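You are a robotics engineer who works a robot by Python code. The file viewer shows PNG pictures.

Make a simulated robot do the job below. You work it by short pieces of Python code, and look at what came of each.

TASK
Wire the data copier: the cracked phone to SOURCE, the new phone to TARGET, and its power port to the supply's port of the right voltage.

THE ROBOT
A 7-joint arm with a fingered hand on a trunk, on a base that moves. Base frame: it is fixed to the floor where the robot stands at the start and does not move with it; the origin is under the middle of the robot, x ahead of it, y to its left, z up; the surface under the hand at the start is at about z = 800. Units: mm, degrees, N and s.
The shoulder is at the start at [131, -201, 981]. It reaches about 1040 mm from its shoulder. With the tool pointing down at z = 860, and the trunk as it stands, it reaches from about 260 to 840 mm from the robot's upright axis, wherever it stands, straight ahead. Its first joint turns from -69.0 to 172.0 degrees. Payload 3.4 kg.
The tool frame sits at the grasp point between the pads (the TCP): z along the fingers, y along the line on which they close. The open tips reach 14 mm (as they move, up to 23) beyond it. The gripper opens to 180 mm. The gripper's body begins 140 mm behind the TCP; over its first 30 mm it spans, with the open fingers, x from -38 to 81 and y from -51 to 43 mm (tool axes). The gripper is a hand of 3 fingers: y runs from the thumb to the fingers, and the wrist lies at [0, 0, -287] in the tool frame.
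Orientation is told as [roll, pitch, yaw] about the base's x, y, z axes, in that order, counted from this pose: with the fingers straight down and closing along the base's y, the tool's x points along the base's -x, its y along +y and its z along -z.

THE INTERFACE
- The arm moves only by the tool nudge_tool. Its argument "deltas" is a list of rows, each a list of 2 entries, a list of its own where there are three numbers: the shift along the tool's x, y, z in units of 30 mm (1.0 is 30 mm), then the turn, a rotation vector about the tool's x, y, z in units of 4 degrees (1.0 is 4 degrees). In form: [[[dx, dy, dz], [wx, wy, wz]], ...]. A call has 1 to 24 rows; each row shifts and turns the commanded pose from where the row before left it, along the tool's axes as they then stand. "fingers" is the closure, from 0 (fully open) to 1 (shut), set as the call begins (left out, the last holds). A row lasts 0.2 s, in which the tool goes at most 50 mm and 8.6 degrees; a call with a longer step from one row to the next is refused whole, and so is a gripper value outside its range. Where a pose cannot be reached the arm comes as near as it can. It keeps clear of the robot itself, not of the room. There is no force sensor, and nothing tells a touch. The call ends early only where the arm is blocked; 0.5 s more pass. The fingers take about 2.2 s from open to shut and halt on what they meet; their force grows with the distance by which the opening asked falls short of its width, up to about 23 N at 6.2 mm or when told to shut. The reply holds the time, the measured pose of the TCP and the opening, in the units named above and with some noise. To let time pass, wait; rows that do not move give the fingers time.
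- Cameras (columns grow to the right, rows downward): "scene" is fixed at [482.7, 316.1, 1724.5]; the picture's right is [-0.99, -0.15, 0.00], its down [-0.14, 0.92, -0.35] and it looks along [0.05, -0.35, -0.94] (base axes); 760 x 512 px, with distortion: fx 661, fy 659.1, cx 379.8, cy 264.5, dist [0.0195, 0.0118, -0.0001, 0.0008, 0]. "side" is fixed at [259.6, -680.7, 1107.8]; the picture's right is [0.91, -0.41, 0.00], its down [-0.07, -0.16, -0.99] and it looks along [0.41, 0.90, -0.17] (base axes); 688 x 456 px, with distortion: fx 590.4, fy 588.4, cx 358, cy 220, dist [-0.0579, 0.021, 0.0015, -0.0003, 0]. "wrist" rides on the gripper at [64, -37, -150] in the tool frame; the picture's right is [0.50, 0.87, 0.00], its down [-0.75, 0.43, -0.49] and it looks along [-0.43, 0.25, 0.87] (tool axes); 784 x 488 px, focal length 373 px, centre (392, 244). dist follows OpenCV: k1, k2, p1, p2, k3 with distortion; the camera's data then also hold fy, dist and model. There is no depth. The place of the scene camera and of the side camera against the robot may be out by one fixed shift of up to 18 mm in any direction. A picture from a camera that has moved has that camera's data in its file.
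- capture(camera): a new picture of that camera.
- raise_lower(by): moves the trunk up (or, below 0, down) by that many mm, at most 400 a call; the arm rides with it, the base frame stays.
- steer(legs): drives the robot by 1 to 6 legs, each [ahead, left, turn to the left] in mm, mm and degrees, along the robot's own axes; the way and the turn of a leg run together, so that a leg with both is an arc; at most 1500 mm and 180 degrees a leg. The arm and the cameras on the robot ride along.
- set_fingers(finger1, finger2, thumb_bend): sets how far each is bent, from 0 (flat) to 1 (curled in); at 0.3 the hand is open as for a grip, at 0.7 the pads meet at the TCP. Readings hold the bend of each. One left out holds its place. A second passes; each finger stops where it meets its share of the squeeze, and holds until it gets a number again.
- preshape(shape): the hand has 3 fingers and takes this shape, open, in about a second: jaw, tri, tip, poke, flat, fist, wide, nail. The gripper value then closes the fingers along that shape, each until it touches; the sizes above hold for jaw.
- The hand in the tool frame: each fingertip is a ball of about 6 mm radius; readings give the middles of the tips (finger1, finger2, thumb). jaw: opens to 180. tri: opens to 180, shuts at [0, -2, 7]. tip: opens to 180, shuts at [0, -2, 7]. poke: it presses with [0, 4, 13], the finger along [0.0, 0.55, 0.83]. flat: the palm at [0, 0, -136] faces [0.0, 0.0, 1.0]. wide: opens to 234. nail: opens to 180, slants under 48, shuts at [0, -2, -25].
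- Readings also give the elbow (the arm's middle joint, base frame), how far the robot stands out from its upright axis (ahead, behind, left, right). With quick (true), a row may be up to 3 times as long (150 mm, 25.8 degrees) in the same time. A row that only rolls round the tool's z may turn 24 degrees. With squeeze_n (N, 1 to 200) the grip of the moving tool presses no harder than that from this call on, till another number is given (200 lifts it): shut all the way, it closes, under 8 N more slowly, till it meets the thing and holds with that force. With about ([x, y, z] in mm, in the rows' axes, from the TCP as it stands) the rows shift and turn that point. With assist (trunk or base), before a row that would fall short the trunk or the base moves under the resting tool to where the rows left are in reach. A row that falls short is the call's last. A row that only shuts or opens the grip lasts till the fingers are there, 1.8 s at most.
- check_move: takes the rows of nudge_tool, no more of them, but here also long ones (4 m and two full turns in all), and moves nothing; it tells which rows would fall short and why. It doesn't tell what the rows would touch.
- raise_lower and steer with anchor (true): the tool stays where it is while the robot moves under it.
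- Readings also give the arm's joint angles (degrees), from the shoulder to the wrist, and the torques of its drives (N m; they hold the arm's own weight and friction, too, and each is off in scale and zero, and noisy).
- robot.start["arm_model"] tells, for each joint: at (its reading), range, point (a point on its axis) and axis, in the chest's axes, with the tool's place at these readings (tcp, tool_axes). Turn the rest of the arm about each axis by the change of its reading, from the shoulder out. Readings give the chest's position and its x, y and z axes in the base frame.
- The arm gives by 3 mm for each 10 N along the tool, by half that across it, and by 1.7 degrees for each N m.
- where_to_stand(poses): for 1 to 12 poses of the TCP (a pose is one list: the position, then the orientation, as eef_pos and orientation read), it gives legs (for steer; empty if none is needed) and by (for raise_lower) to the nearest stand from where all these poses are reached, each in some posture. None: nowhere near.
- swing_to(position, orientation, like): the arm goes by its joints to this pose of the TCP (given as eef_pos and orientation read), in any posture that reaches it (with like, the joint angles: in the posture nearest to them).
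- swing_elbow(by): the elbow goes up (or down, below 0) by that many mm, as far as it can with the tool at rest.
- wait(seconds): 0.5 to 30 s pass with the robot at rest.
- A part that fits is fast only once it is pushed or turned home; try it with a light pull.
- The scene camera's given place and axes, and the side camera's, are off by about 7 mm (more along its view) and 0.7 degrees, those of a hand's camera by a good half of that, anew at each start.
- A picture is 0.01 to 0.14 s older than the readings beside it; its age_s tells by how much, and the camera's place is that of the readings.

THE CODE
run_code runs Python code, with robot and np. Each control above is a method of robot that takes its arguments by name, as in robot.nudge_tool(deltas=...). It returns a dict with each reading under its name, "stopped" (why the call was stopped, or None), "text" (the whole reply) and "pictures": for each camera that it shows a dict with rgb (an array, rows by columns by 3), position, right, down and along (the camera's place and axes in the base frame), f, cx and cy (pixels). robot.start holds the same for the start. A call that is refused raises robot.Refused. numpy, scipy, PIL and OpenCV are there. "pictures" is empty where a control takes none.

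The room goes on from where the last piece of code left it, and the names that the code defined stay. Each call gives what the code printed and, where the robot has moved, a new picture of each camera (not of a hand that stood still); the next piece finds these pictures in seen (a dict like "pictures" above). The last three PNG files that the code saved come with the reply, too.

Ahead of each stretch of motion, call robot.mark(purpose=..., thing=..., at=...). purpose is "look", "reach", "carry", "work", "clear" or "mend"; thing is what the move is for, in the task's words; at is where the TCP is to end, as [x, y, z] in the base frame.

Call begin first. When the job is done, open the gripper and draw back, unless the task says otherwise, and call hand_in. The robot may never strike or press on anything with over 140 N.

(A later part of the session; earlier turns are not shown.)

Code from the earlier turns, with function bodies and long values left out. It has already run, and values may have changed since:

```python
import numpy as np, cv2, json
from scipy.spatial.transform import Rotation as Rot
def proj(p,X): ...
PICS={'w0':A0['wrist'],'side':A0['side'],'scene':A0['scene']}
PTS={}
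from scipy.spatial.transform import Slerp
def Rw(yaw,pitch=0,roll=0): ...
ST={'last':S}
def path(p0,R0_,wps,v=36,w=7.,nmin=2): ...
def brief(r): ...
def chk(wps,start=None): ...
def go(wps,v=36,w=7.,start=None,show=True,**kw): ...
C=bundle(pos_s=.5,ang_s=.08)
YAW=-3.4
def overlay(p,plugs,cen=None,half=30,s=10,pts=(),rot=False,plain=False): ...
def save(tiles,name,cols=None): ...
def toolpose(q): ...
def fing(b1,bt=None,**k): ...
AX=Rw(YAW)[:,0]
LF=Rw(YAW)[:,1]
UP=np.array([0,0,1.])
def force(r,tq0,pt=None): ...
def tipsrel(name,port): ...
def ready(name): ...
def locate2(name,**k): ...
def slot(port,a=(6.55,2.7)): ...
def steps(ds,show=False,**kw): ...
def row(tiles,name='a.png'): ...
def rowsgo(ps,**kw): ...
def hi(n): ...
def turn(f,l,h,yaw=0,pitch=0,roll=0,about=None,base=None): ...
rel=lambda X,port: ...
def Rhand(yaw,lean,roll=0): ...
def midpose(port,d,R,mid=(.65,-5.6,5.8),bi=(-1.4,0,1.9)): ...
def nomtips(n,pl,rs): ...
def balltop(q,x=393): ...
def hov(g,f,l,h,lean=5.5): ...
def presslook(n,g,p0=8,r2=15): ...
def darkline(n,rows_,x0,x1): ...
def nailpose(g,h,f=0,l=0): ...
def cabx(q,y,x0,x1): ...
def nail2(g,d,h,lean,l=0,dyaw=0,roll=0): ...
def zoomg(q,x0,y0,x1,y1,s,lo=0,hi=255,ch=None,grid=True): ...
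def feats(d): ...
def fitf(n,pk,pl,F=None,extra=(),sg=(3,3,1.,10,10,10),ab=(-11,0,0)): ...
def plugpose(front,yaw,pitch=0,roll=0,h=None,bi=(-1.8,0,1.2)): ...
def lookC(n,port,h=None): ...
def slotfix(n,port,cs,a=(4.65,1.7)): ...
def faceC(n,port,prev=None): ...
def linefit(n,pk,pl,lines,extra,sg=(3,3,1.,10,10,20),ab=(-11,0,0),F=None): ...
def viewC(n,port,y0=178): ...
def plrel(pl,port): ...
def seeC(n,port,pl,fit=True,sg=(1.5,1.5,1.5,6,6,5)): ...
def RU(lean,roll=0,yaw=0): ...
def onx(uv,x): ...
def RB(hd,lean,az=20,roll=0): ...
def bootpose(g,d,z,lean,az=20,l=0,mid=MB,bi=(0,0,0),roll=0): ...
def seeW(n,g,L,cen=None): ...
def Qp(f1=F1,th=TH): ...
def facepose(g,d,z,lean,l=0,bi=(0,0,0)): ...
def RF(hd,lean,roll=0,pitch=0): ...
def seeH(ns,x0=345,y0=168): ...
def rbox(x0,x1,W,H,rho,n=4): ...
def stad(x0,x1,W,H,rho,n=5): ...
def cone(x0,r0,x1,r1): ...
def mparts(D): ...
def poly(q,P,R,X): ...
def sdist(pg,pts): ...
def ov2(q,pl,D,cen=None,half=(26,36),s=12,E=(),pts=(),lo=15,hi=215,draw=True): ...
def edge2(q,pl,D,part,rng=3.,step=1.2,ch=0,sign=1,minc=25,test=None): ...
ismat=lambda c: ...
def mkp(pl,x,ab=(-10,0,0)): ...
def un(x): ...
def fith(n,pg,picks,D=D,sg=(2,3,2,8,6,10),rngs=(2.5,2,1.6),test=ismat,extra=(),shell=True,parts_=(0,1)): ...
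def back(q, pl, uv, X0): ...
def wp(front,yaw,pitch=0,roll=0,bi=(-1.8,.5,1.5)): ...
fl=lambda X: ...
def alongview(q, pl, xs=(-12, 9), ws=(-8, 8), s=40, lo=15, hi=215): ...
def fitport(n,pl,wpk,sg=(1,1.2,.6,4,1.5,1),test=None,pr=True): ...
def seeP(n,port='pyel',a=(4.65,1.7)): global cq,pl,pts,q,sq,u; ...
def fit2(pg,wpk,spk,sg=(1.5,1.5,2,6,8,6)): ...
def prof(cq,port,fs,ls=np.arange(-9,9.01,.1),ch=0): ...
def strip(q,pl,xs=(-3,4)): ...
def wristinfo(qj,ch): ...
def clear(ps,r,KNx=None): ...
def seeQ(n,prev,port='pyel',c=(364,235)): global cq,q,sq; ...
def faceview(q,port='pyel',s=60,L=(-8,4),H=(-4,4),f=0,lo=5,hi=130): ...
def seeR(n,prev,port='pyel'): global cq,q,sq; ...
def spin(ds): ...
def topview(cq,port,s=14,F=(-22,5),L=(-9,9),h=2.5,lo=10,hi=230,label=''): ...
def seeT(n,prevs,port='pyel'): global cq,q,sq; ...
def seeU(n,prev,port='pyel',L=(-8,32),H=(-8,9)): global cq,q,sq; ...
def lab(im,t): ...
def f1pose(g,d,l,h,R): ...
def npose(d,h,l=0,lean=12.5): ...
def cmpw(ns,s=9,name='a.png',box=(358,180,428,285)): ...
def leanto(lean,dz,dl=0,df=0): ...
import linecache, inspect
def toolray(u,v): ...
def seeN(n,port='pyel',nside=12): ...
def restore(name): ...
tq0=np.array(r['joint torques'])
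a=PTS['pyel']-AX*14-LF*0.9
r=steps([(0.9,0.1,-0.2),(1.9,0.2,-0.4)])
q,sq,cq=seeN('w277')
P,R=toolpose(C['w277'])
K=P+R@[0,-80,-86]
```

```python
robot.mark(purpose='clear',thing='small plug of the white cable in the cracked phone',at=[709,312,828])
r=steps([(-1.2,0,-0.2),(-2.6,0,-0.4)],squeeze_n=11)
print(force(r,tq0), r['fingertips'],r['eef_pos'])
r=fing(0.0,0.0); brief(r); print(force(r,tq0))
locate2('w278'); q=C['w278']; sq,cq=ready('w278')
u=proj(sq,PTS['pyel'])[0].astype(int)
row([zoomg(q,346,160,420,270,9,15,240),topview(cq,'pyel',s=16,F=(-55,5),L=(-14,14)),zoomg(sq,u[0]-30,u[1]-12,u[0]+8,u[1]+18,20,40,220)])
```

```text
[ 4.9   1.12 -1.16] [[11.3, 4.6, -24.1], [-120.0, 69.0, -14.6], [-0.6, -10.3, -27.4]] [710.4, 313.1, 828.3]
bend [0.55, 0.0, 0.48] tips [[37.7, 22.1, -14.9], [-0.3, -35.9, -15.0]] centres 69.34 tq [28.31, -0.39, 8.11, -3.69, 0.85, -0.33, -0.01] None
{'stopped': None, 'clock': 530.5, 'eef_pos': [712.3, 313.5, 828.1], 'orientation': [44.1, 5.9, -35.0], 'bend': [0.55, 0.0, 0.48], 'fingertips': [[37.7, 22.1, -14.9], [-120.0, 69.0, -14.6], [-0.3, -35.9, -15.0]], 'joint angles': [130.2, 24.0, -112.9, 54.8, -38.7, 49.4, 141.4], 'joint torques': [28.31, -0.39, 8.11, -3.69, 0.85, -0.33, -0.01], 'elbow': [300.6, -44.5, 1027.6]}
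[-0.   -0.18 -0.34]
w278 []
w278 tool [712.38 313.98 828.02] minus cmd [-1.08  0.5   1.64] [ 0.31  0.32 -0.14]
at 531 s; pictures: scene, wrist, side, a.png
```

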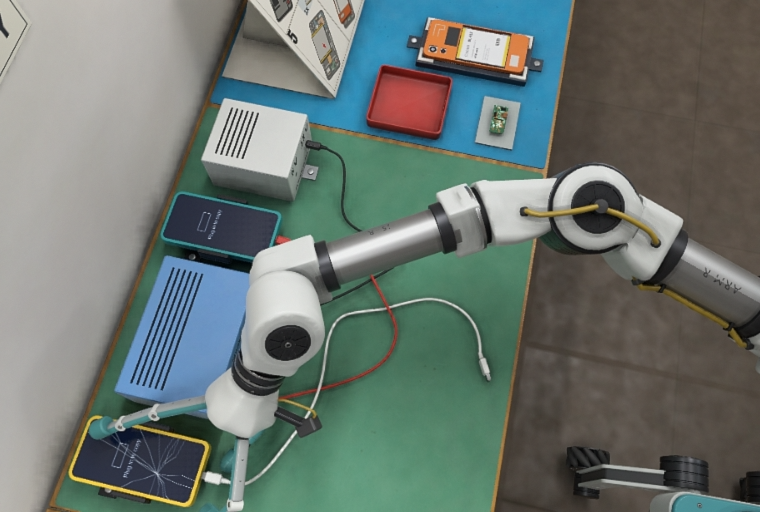

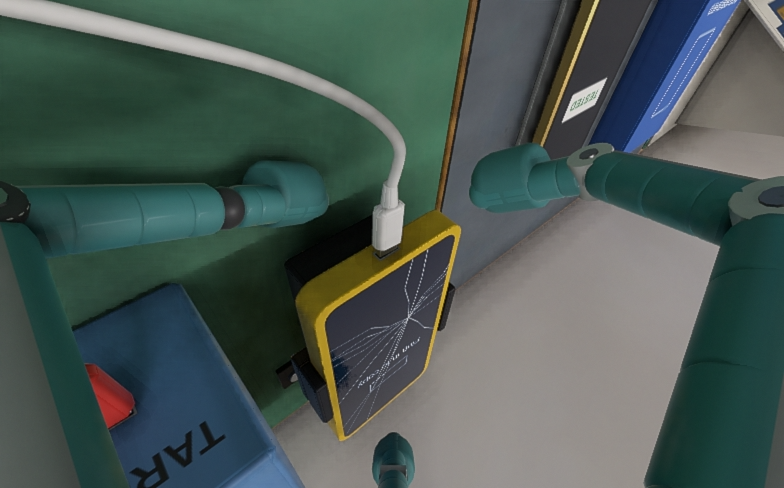

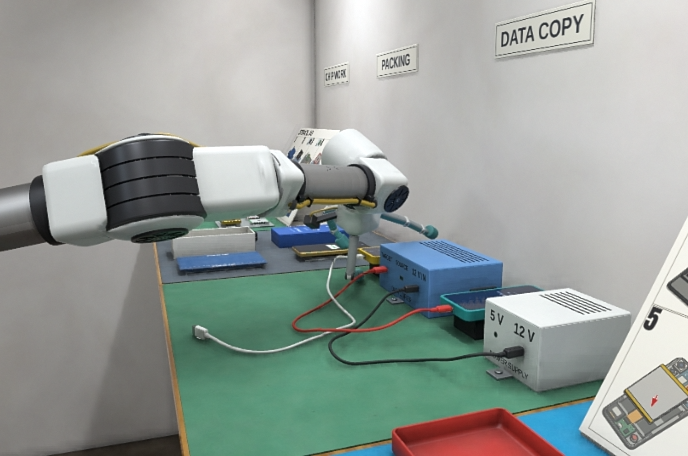

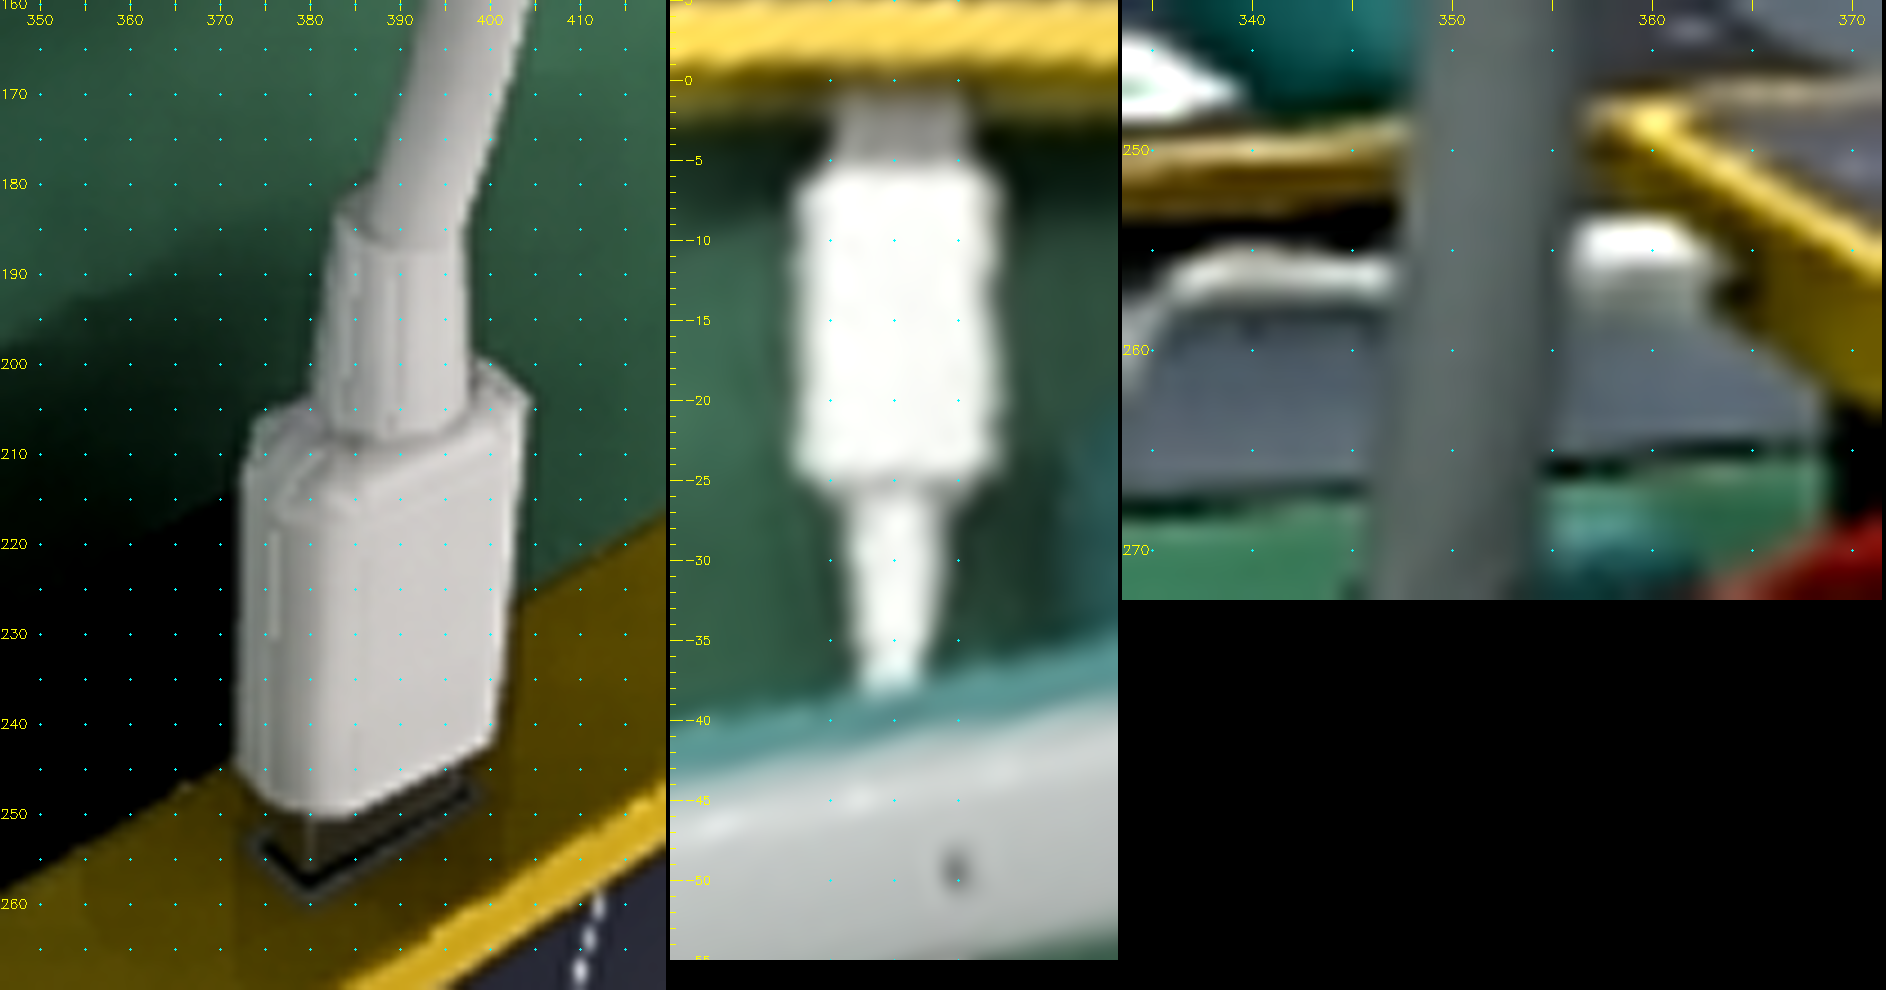

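```python
Ru=RU(23); MU=(3.5,-2,6.0)
pu=midpose('pyel',(-31.8,-0.3,0.),Ru,mid=MU,bi=(-1.6,.2,2.0))
hv=(pu[0]+UP*22-AX*1,Ru)
P,R=ST['cmd']; sl=Slerp([0,1],Rot.from_matrix([R,Ru]))
w1=(P+UP*14-LF*5-AX*14,sl(.35).as_matrix())
wps=[w1,hv]; tips=np.array(ST['last']['fingertips'])
for p_,R_ in [(P,R)]+path(P,R,wps,14,6.5):
    print(((p_+np.r_[tips,[[0,-91,-96]]]@R_.T-PTS['pyel'])@Rw(YAW)).round(0).tolist())
t2=np.array([[15,8.5,7],[-120,69,-16],[.3,-22,7.5]])
for p_,R_ in (hv,pu): print('open',((p_+t2@R_.T-PTS['pyel'])@Rw(YAW)).round(1).tolist())
c=chk(wps+[pu,(pu[0]+AX*16,Ru)],ST['cmd']); print(clear(wps+[pu,(pu[0]+AX*16,Ru)],ST['last']))
```

```text
[[-24.0, 36.0, 15.0], [130.0, -19.0, 33.0], [-17.0, -18.0, -28.0], [-66.0, -100.0, -9.0]]
[[-26.0, 36.0, 16.0], [127.0, -19.0, 36.0], [-19.0, -19.0, -26.0], [-68.0, -101.0, -3.0]]
[[-31.0, 37.0, 18.0], [122.0, -18.0, 43.0], [-24.0, -21.0, -19.0], [-74.0, -101.0, 9.0]]
[[-36.0, 37.0, 21.0], [116.0, -16.0, 52.0], [-30.0, -24.0, -11.0], [-81.0, -100.0, 24.0]]
[[-41.0, 38.0, 23.0], [111.0, -14.0, 61.0], [-35.0, -26.0, -2.0], [-87.0, -98.0, 40.0]]
[[-45.0, 38.0, 26.0], [105.0, -11.0, 70.0], [-39.0, -28.0, 7.0], [-93.0, -95.0, 55.0]]
[[-49.0, 38.0, 28.0], [101.0, -8.0, 78.0], [-44.0, -30.0, 15.0], [-99.0, -91.0, 69.0]]
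[[-52.0, 38.0, 30.0], [96.0, -5.0, 86.0], [-48.0, -31.0, 24.0], [-104.0, -86.0, 83.0]]
[[-55.0, 38.0, 32.0], [93.0, -2.0, 92.0], [-51.0, -31.0, 31.0], [-108.0, -81.0, 93.0]]
[[-56.0, 38.0, 32.0], [92.0, -1.0, 95.0], [-52.0, -32.0, 34.0], [-109.0, -79.0, 98.0]]
open [[-35.1, 14.4, 17.2], [91.3, -0.7, 95.9], [-37.3, -19.3, 15.8]]
open [[-34.1, 14.4, -4.8], [92.3, -0.7, 73.9], [-36.3, -19.3, -6.2]]
every row is in reach
fingertips at the last pose, as now bent (base frame): [[674.0, 341.0, 853.0], [818.0, 294.0, 916.0], [673.0, 272.0, 855.0]]
[([140.0, 18.0, -121.0, 55.0, -46.0, 54.0, 151.0], [621.0, 140.0, 1073.0]), ([149.0, 3.0, -132.0, 48.0, -53.0, 69.0, 158.0], [598.0, 259.0, 1154.0]), ([148.0, 3.0, -133.0, 50.0, -54.0, 67.0, 159.0], [600.0, 260.0, 1132.0]), ([146.0, 2.0, -133.0, 44.0, -54.0, 68.0, 156.0], [614.0, 257.0, 1131.0])]
at 531 s; pictures: scene, wrist, side
```

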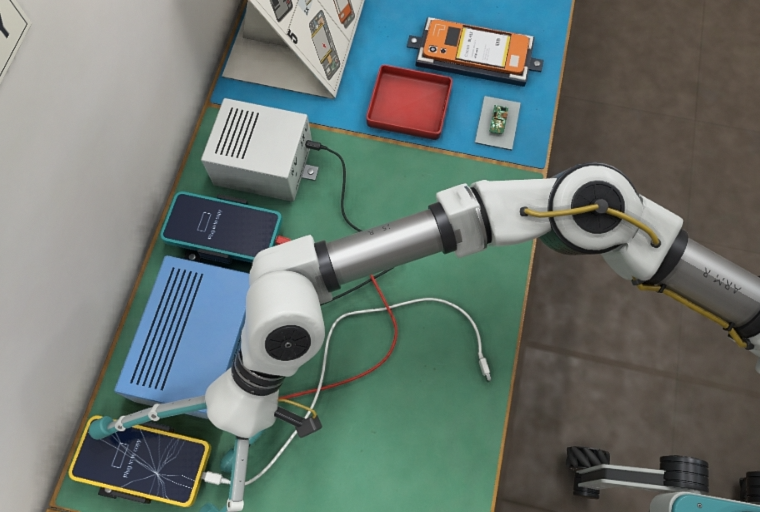

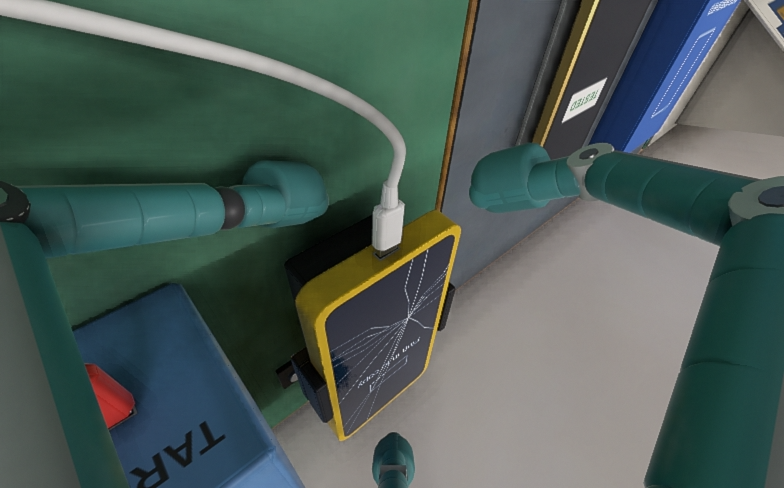

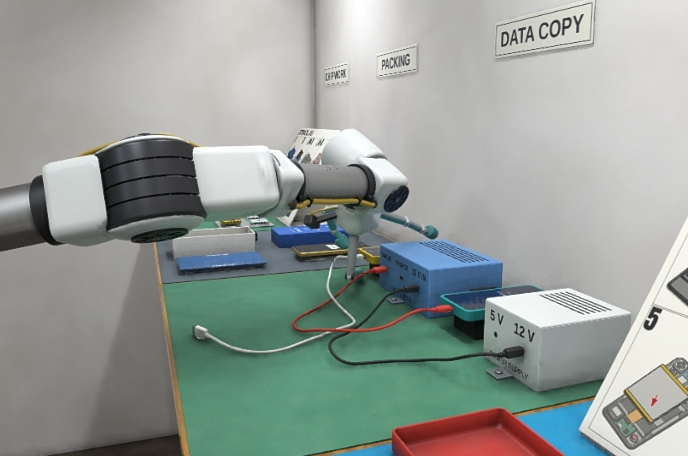

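```python
robot.mark(purpose='reach',thing='small plug of the white cable: behind its shoulders',at=pu[0].round(0).tolist())
r=go(wps,v=14,w=6.5,show=False); print(r['fingertips'],r['bend'])
r=fing(0.655,0.635); print(r['fingertips'])
locate2('w279'); T=tipsrel('w279','pyel'); q=C['w279']; sq,cq=ready('w279')
u=proj(sq,PTS['pyel'])[0].astype(int); w=proj(q,PTS['pyel']-AX*15)[0].astype(int)
row([zoomg(q,w[0]-35,w[1]-50,w[0]+35,w[1]+40,10,15,240),topview(cq,'pyel',s=16,F=(-55,5),L=(-14,14)),zoomg(sq,u[0]-30,u[1]-12,u[0]+8,u[1]+18,20,40,220)])
```

```text
rows 9 err [-0.56 -1.76  3.35] [0.43 0.41 0.04]
[[63.9, 37.4, -3.2], [-120.0, 69.0, -14.6], [-0.1, -63.4, -3.2]] [0.4, 0.0, 0.48]
bend [0.49, 0.0, 0.49] tips [[47.5, 26.7, 6.3], [-0.1, -50.8, 6.0]] centres 90.95 tq [26.89, 2.47, 5.44, -7.54, 0.46, -0.17, -0.04] None
[[47.5, 26.7, 6.3], [-120.0, 69.0, -14.6], [-0.1, -50.8, 6.0]]
w279 [('cET', 0.97, [-0.0, 0.8]), ('cAR', 0.96, [-0.2, 0.8])]
cost 0.8 n 2
w279 tool [678.68 302.33 870.17] minus cmd [-1.58 -0.13  2.43] [ 0.31  0.34 -0.07]
tips rel port [[-54.6, 46.3, 13.2], [-52.5, -44.6, 14.0]]
at 534 s; pictures: scene, wrist, side, a.png
```

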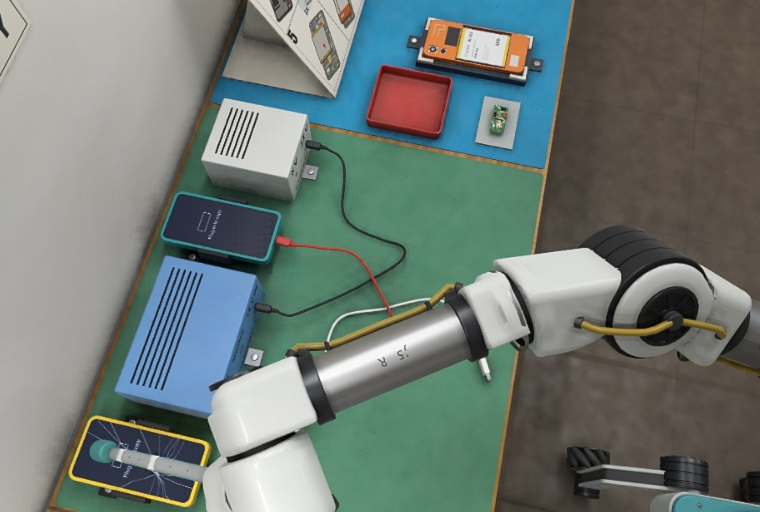

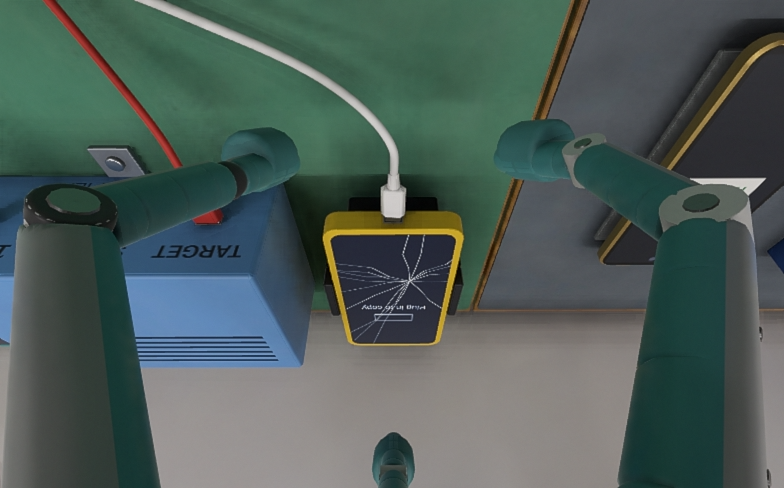

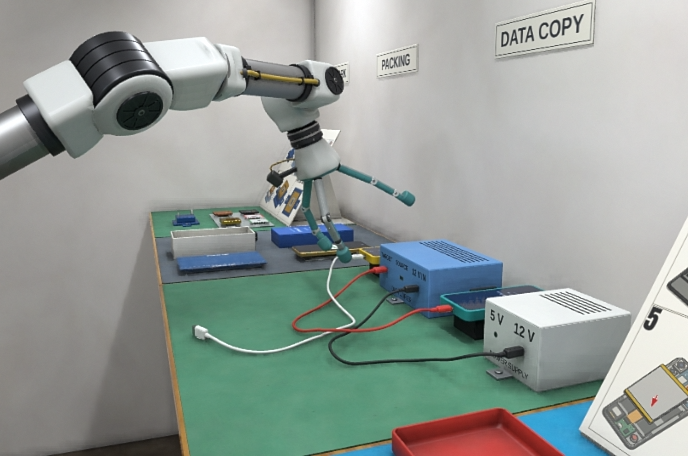

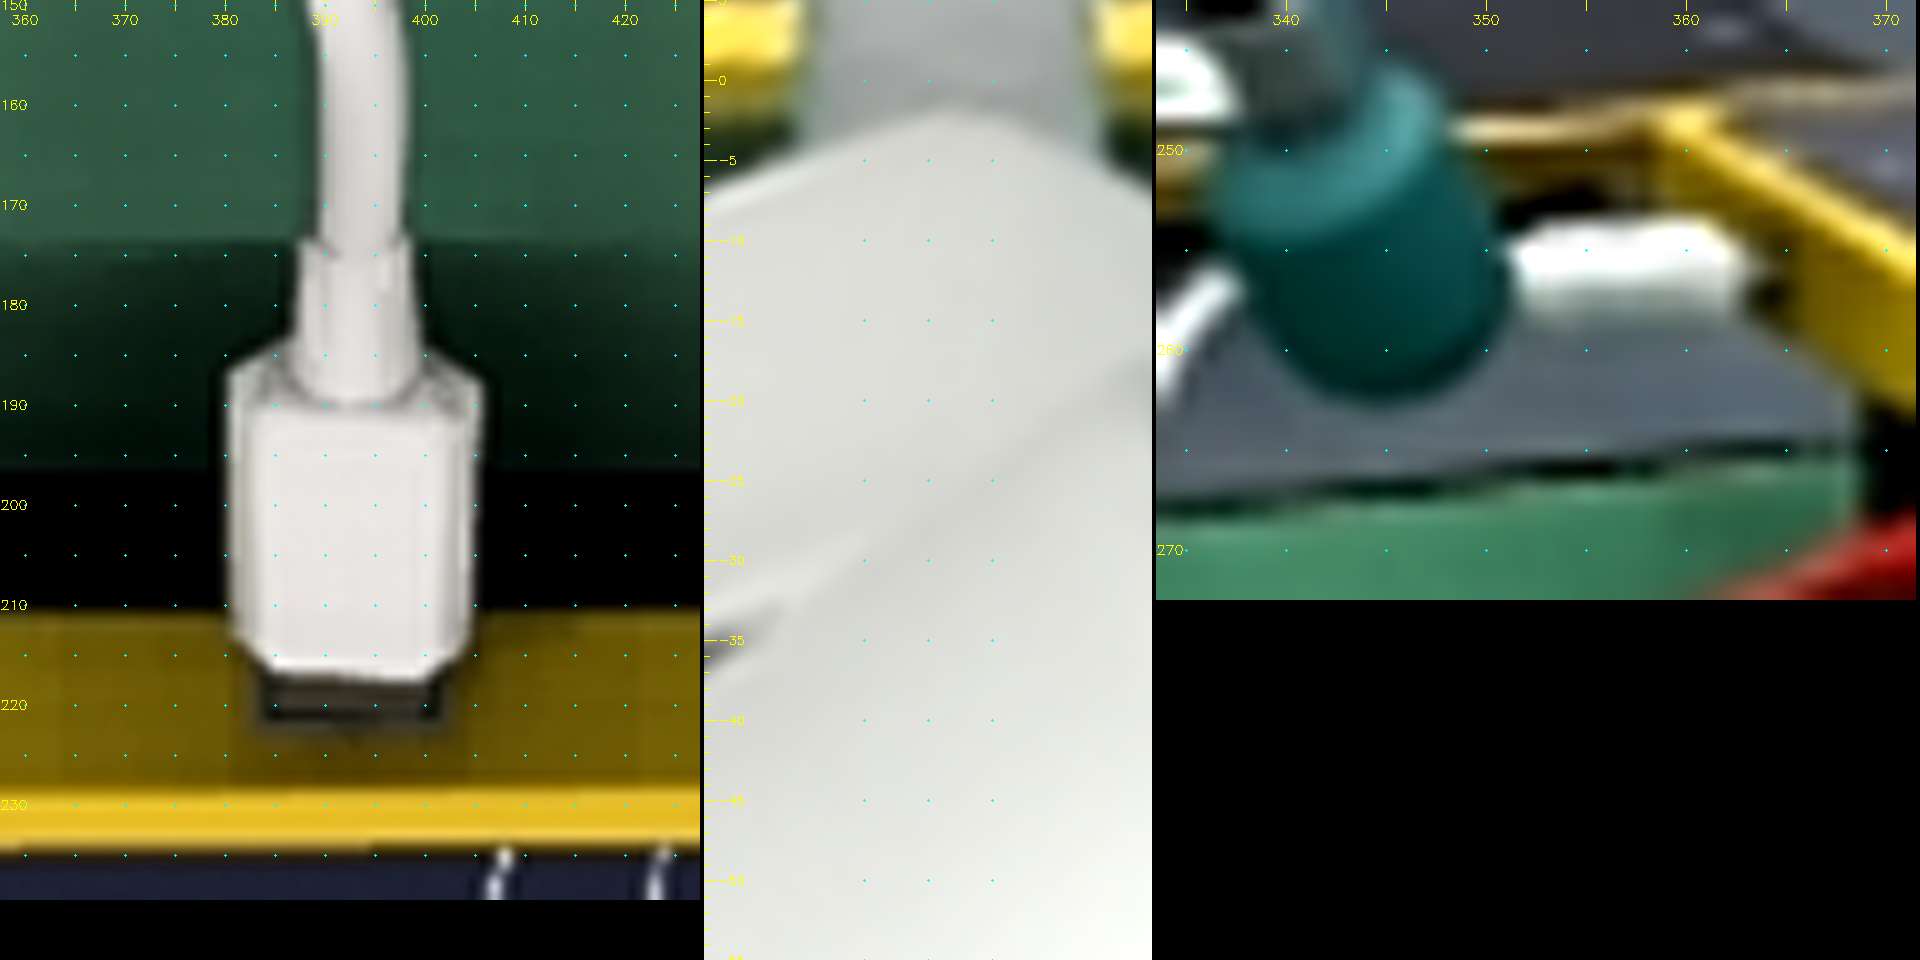

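```python
print(proj(q,slot('pyel',(4.65,1.7))).round(1).tolist())
pu=midpose('pyel',(-32.0,-0.5,0.),Ru,mid=MU,bi=(-1.6,0,2.3))
P,R=ST['cmd']
r=rowsgo([(P+(pu[0]-P)*t,Ru) for t in (.05,.15,.3,.5,.72,.9,1.)],squeeze_n=200); print(r['fingertips'],r['bend'])
tq0=np.array(r['joint torques'])
def seeB(n,port='pyel',closed=((7,4,6.3),(0,-8,6.3))):
    locate2(n); T=tipsrel(n,port); q=C[n]; sq,cq=ready(n); P,R=toolpose(q)
    X=P+np.array(closed)@R.T; print('closed',((X-PTS[port])@Rw(YAW)).round(1).tolist()); print('slot',proj(q,slot(port,(4.65,1.7))).round(1).tolist())
    u=proj(sq,PTS[port])[0].astype(int); w=proj(q,PTS[port]-AX*15)[0].astype(int)
    row([zoomg(q,w[0]-38,w[1]-55,w[0]+38,w[1]+35,11,15,240),zoomg(sq,u[0]-30,u[1]-12,u[0]+8,u[1]+18,26,40,220)])
    print('side proj of closed',proj(sq,X).round(1).tolist(),'wrist',proj(q,X).round(1).tolist())
    return q,sq,cq
q,sq,cq=seeB('w280')
```

```text
[[385.3, 217.0], [385.3, 221.6], [401.8, 216.9], [401.9, 221.4]]
[[16.1, 8.9, 7.2], [-120.0, 69.0, -14.6], [0.0, -21.5, 6.1]] [0.65, 0.0, 0.63]
w280 [('psrc', 0.98, [-1.3, -0.2]), ('cER', 0.95, [1.6, -0.2]), ('cCO', 0.95, [-0.6, 0.7]), ('cAR', 0.86, [0.4, -0.0])]
cost 47.3 n 4
w280 tool [680.79 301.66 846.82] minus cmd [-0.26 -0.75  1.38] [ 0.38  0.31 -0.02]
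tips rel port [[-35.2, 14.6, -4.0], [-36.8, -19.7, -3.7]]
closed [[-30.6, 5.8, -1.2], [-30.5, -8.1, -1.2]]
slot [[385.9, 247.7], [385.8, 252.9], [403.7, 247.6], [403.9, 252.8]]
side proj of closed [[348.1, 257.0], [350.6, 258.7]] wrist [[407.7, 207.8], [377.1, 208.0]]
at 537 s; pictures: scene, wrist, side, a.png
```

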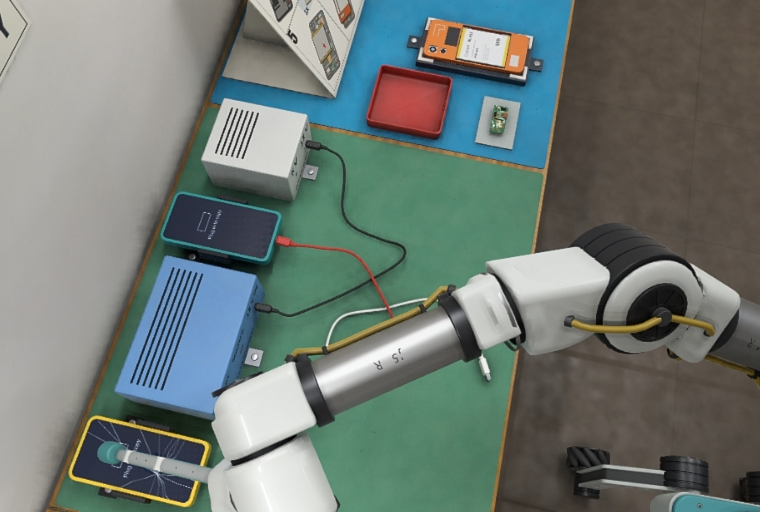

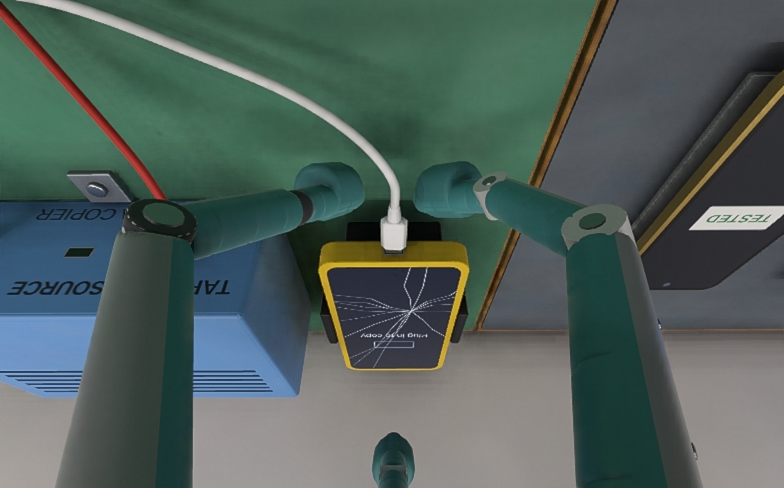

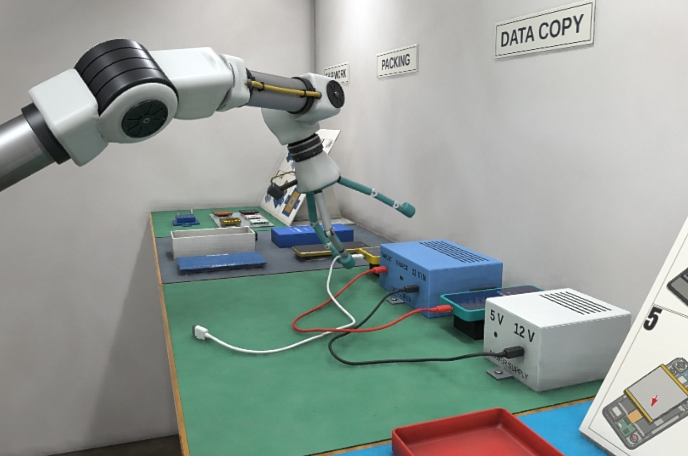

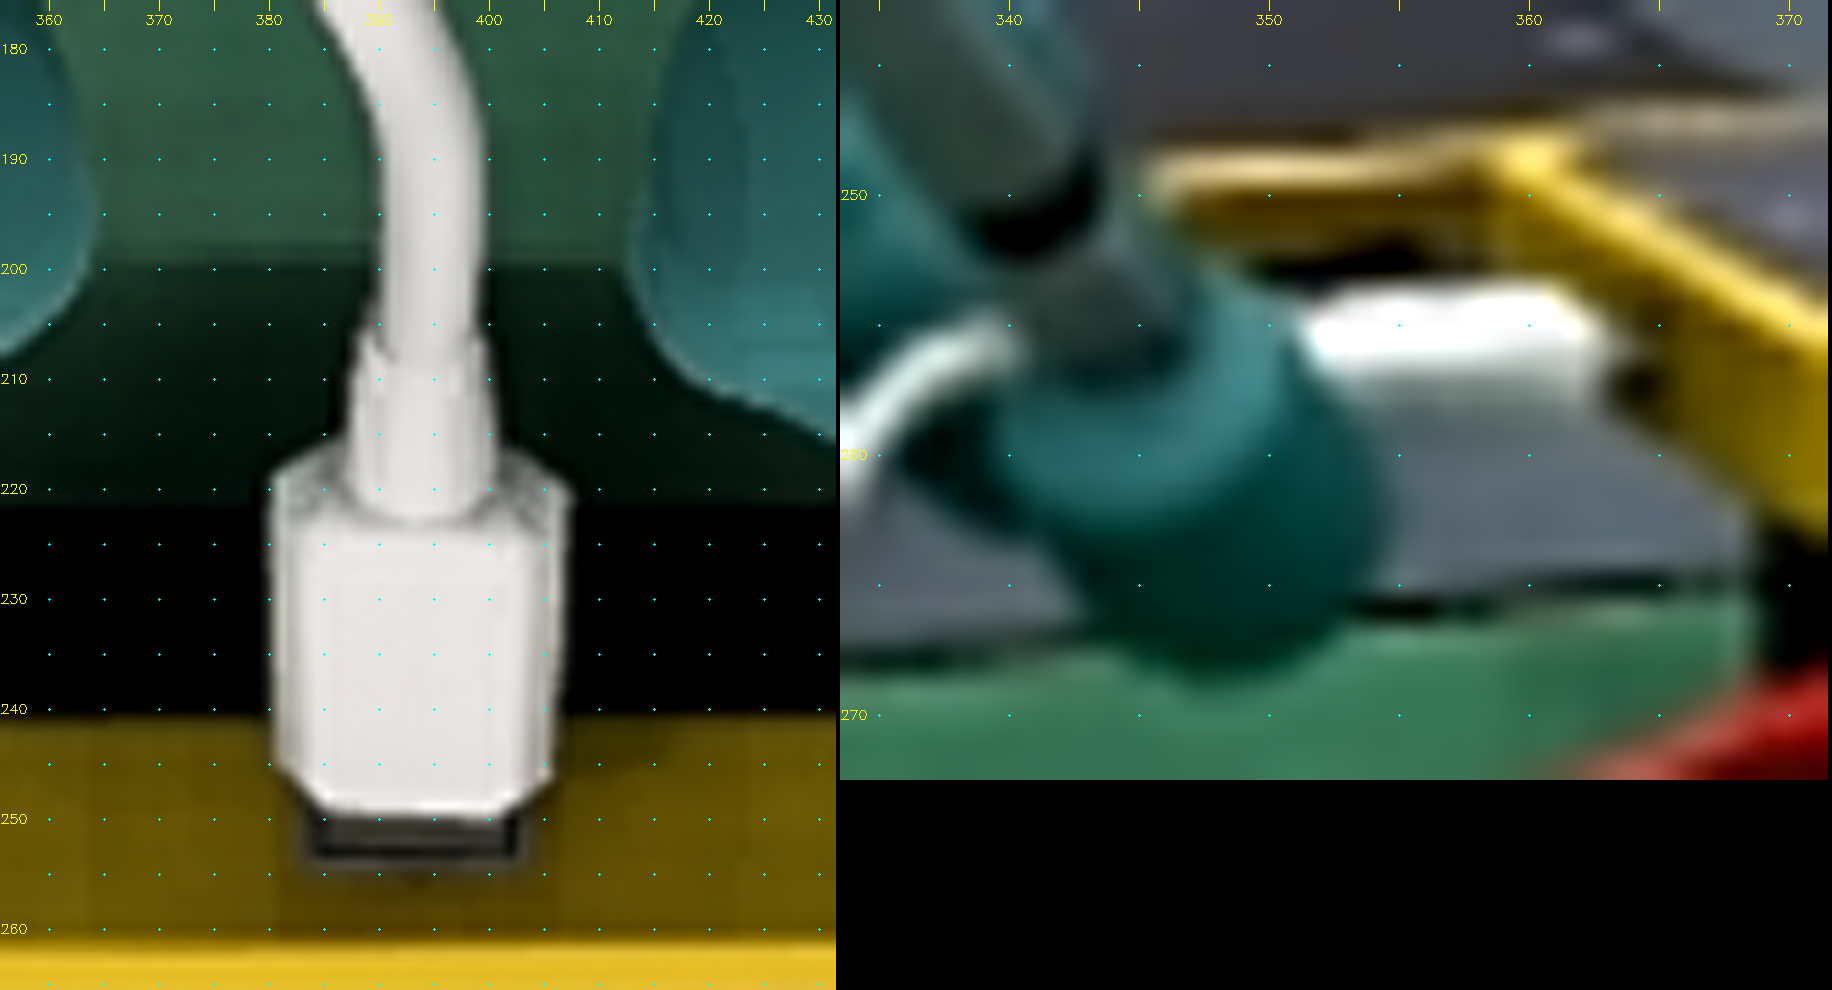

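```python
r=steps([(-0.2,0.6,1.2)]); tq0=np.array(r['joint torques'])
r=fing(0.70,0.70); print('F',force(r,tq0))
q,sq,cq=seeB('w281')
```

```text
bend [0.69, 0.0, 0.71] tips [[7.5, 7.2, 7.3], [0.5, -5.1, 7.7]] centres 14.16 tq [26.9, 3.15, 5.14, -8.5, 0.06, -0.78, -0.05] None
F [ 2.73  0.25 -0.07]
w281 [('psrc', 0.98, [-1.9, 0.2]), ('cCE', 0.97, [0.8, 0.0]), ('cER', 0.93, [0.9, 0.1]), ('cCO', 0.95, [-1.2, 1.0]), ('cDA', 0.91, [0.4, 0.5])]
cost 66.7 n 5
w281 tool [678.07 303.76 850.03] minus cmd [-2.82  0.73  3.39] [ 0.24  0.44 -0.1 ]
tips rel port [[-31.9, 10.8, 1.6], [-31.9, -3.4, 1.1]]
closed [[-33.4, 7.7, 2.0], [-33.4, -6.2, 2.0]]
slot [[382.5, 246.2], [382.4, 251.3], [400.0, 246.1], [400.1, 251.3]]
side proj of closed [[346.3, 255.2], [348.8, 256.9]] wrist [[407.7, 207.8], [377.1, 208.0]]
at 539 s; pictures: scene, wrist, side, a.png
```

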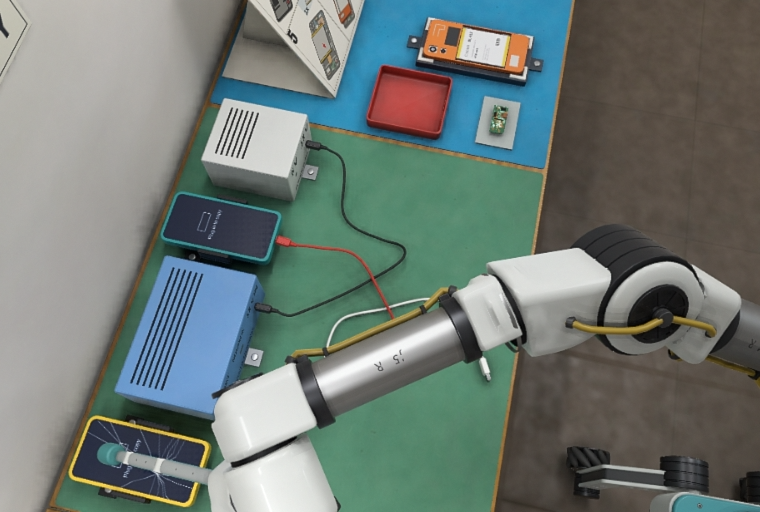

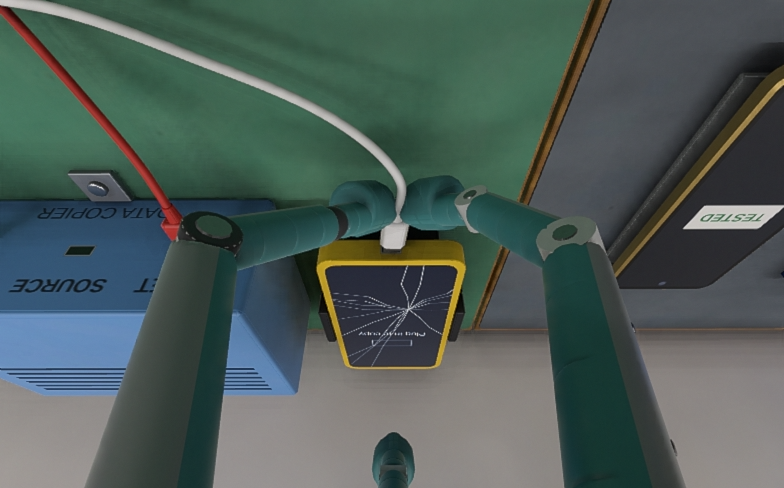

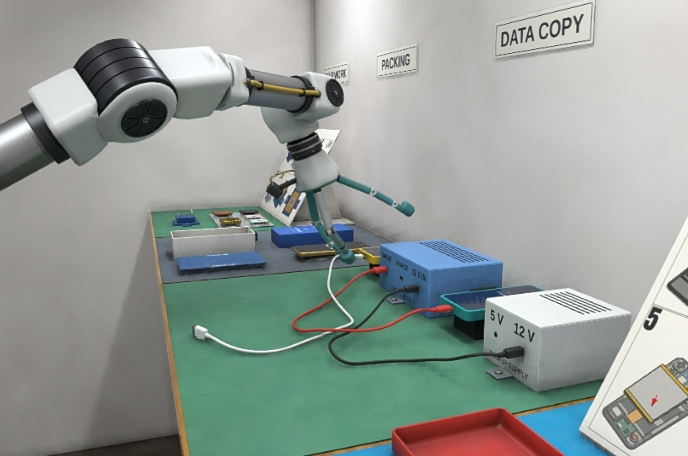

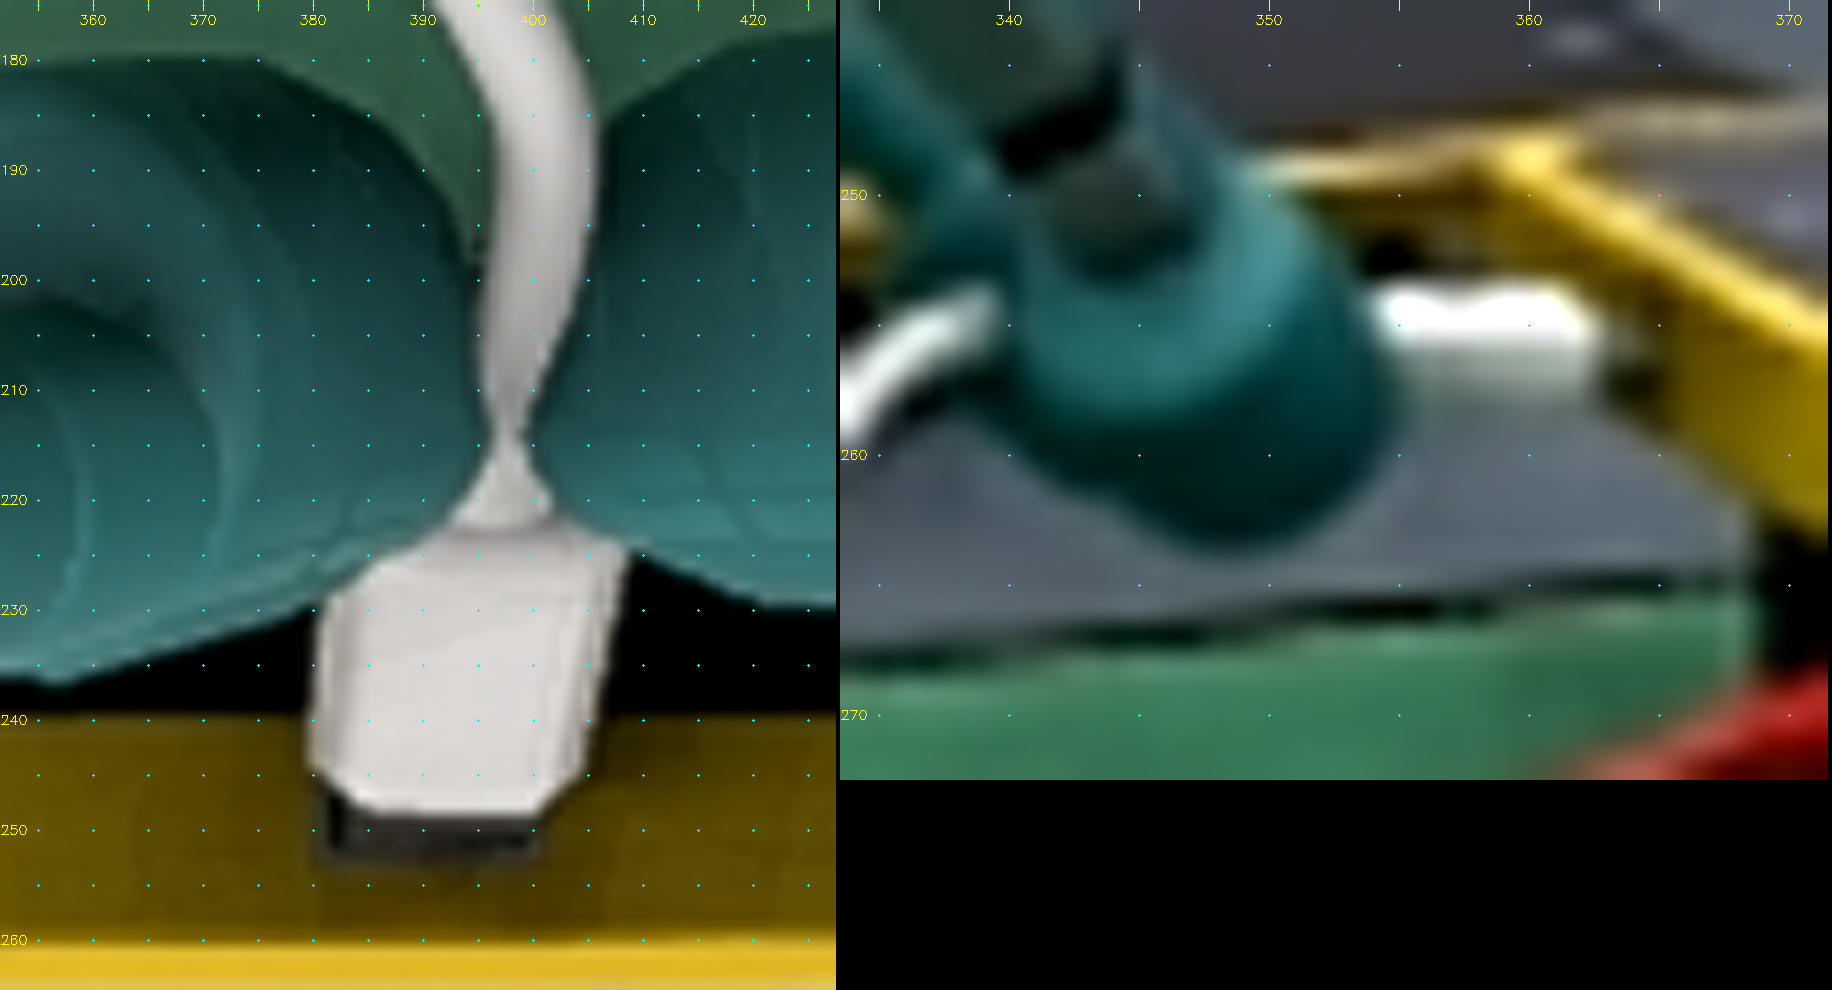

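```python
robot.mark(purpose='work',thing='small plug of the white cable: press it home in the cracked phone',at=(ST['cmd'][0]+AX*8-LF*2.4).round(0).tolist())
r=steps([(0.6,-1.3,-0.3),(2.2,-2.3,-0.6),(4.6,-2.4,-0.6),(6.8,-2.4,-0.6)]); print('F',force(r,tq0),r['fingertips'],r['eef_pos'])
def seeB2(n,port='pyel'):
    locate2(n,names=[]); T=tipsrel(n,port); q=C[n]; sq,cq=ready(n)
    u=proj(sq,PTS[port])[0].astype(int)
    row([zoomg(q,355,175,431,265,11,15,240),zoomg(sq,u[0]-30,u[1]-12,u[0]+8,u[1]+18,26,40,220)])
    return q,sq,cq
q,sq,cq=seeB('w282')
```

```text
F [8.89 0.92 0.49] [[7.6, 1.8, 7.8], [-120.0, 69.0, -14.6], [-0.4, -8.7, 7.7]] [683.2, 299.7, 848.9]
w282 [('psrc', 0.98, [-1.7, 1.5]), ('cER', 0.92, [1.2, 1.6]), ('cCO', 0.94, [-1.1, 2.3]), ('cDA', 0.92, [0.4, 1.8])]
cost 53.3 n 4
w282 tool [681.78 301.78 848.32] minus cmd [-5.75  1.56  2.27] [0.23 0.95 0.09]
tips rel port [[-30.6, 4.4, -1.7], [-29.1, -8.7, -1.0]]
closed [[-29.7, 6.0, 0.3], [-29.6, -7.9, 0.3]]
slot [[385.4, 244.8], [385.4, 250.0], [403.3, 244.8], [403.4, 249.9]]
side proj of closed [[348.5, 256.2], [351.1, 257.8]] wrist [[407.7, 207.8], [377.1, 208.0]]
at 541 s; pictures: scene, wrist, side, a.png
```

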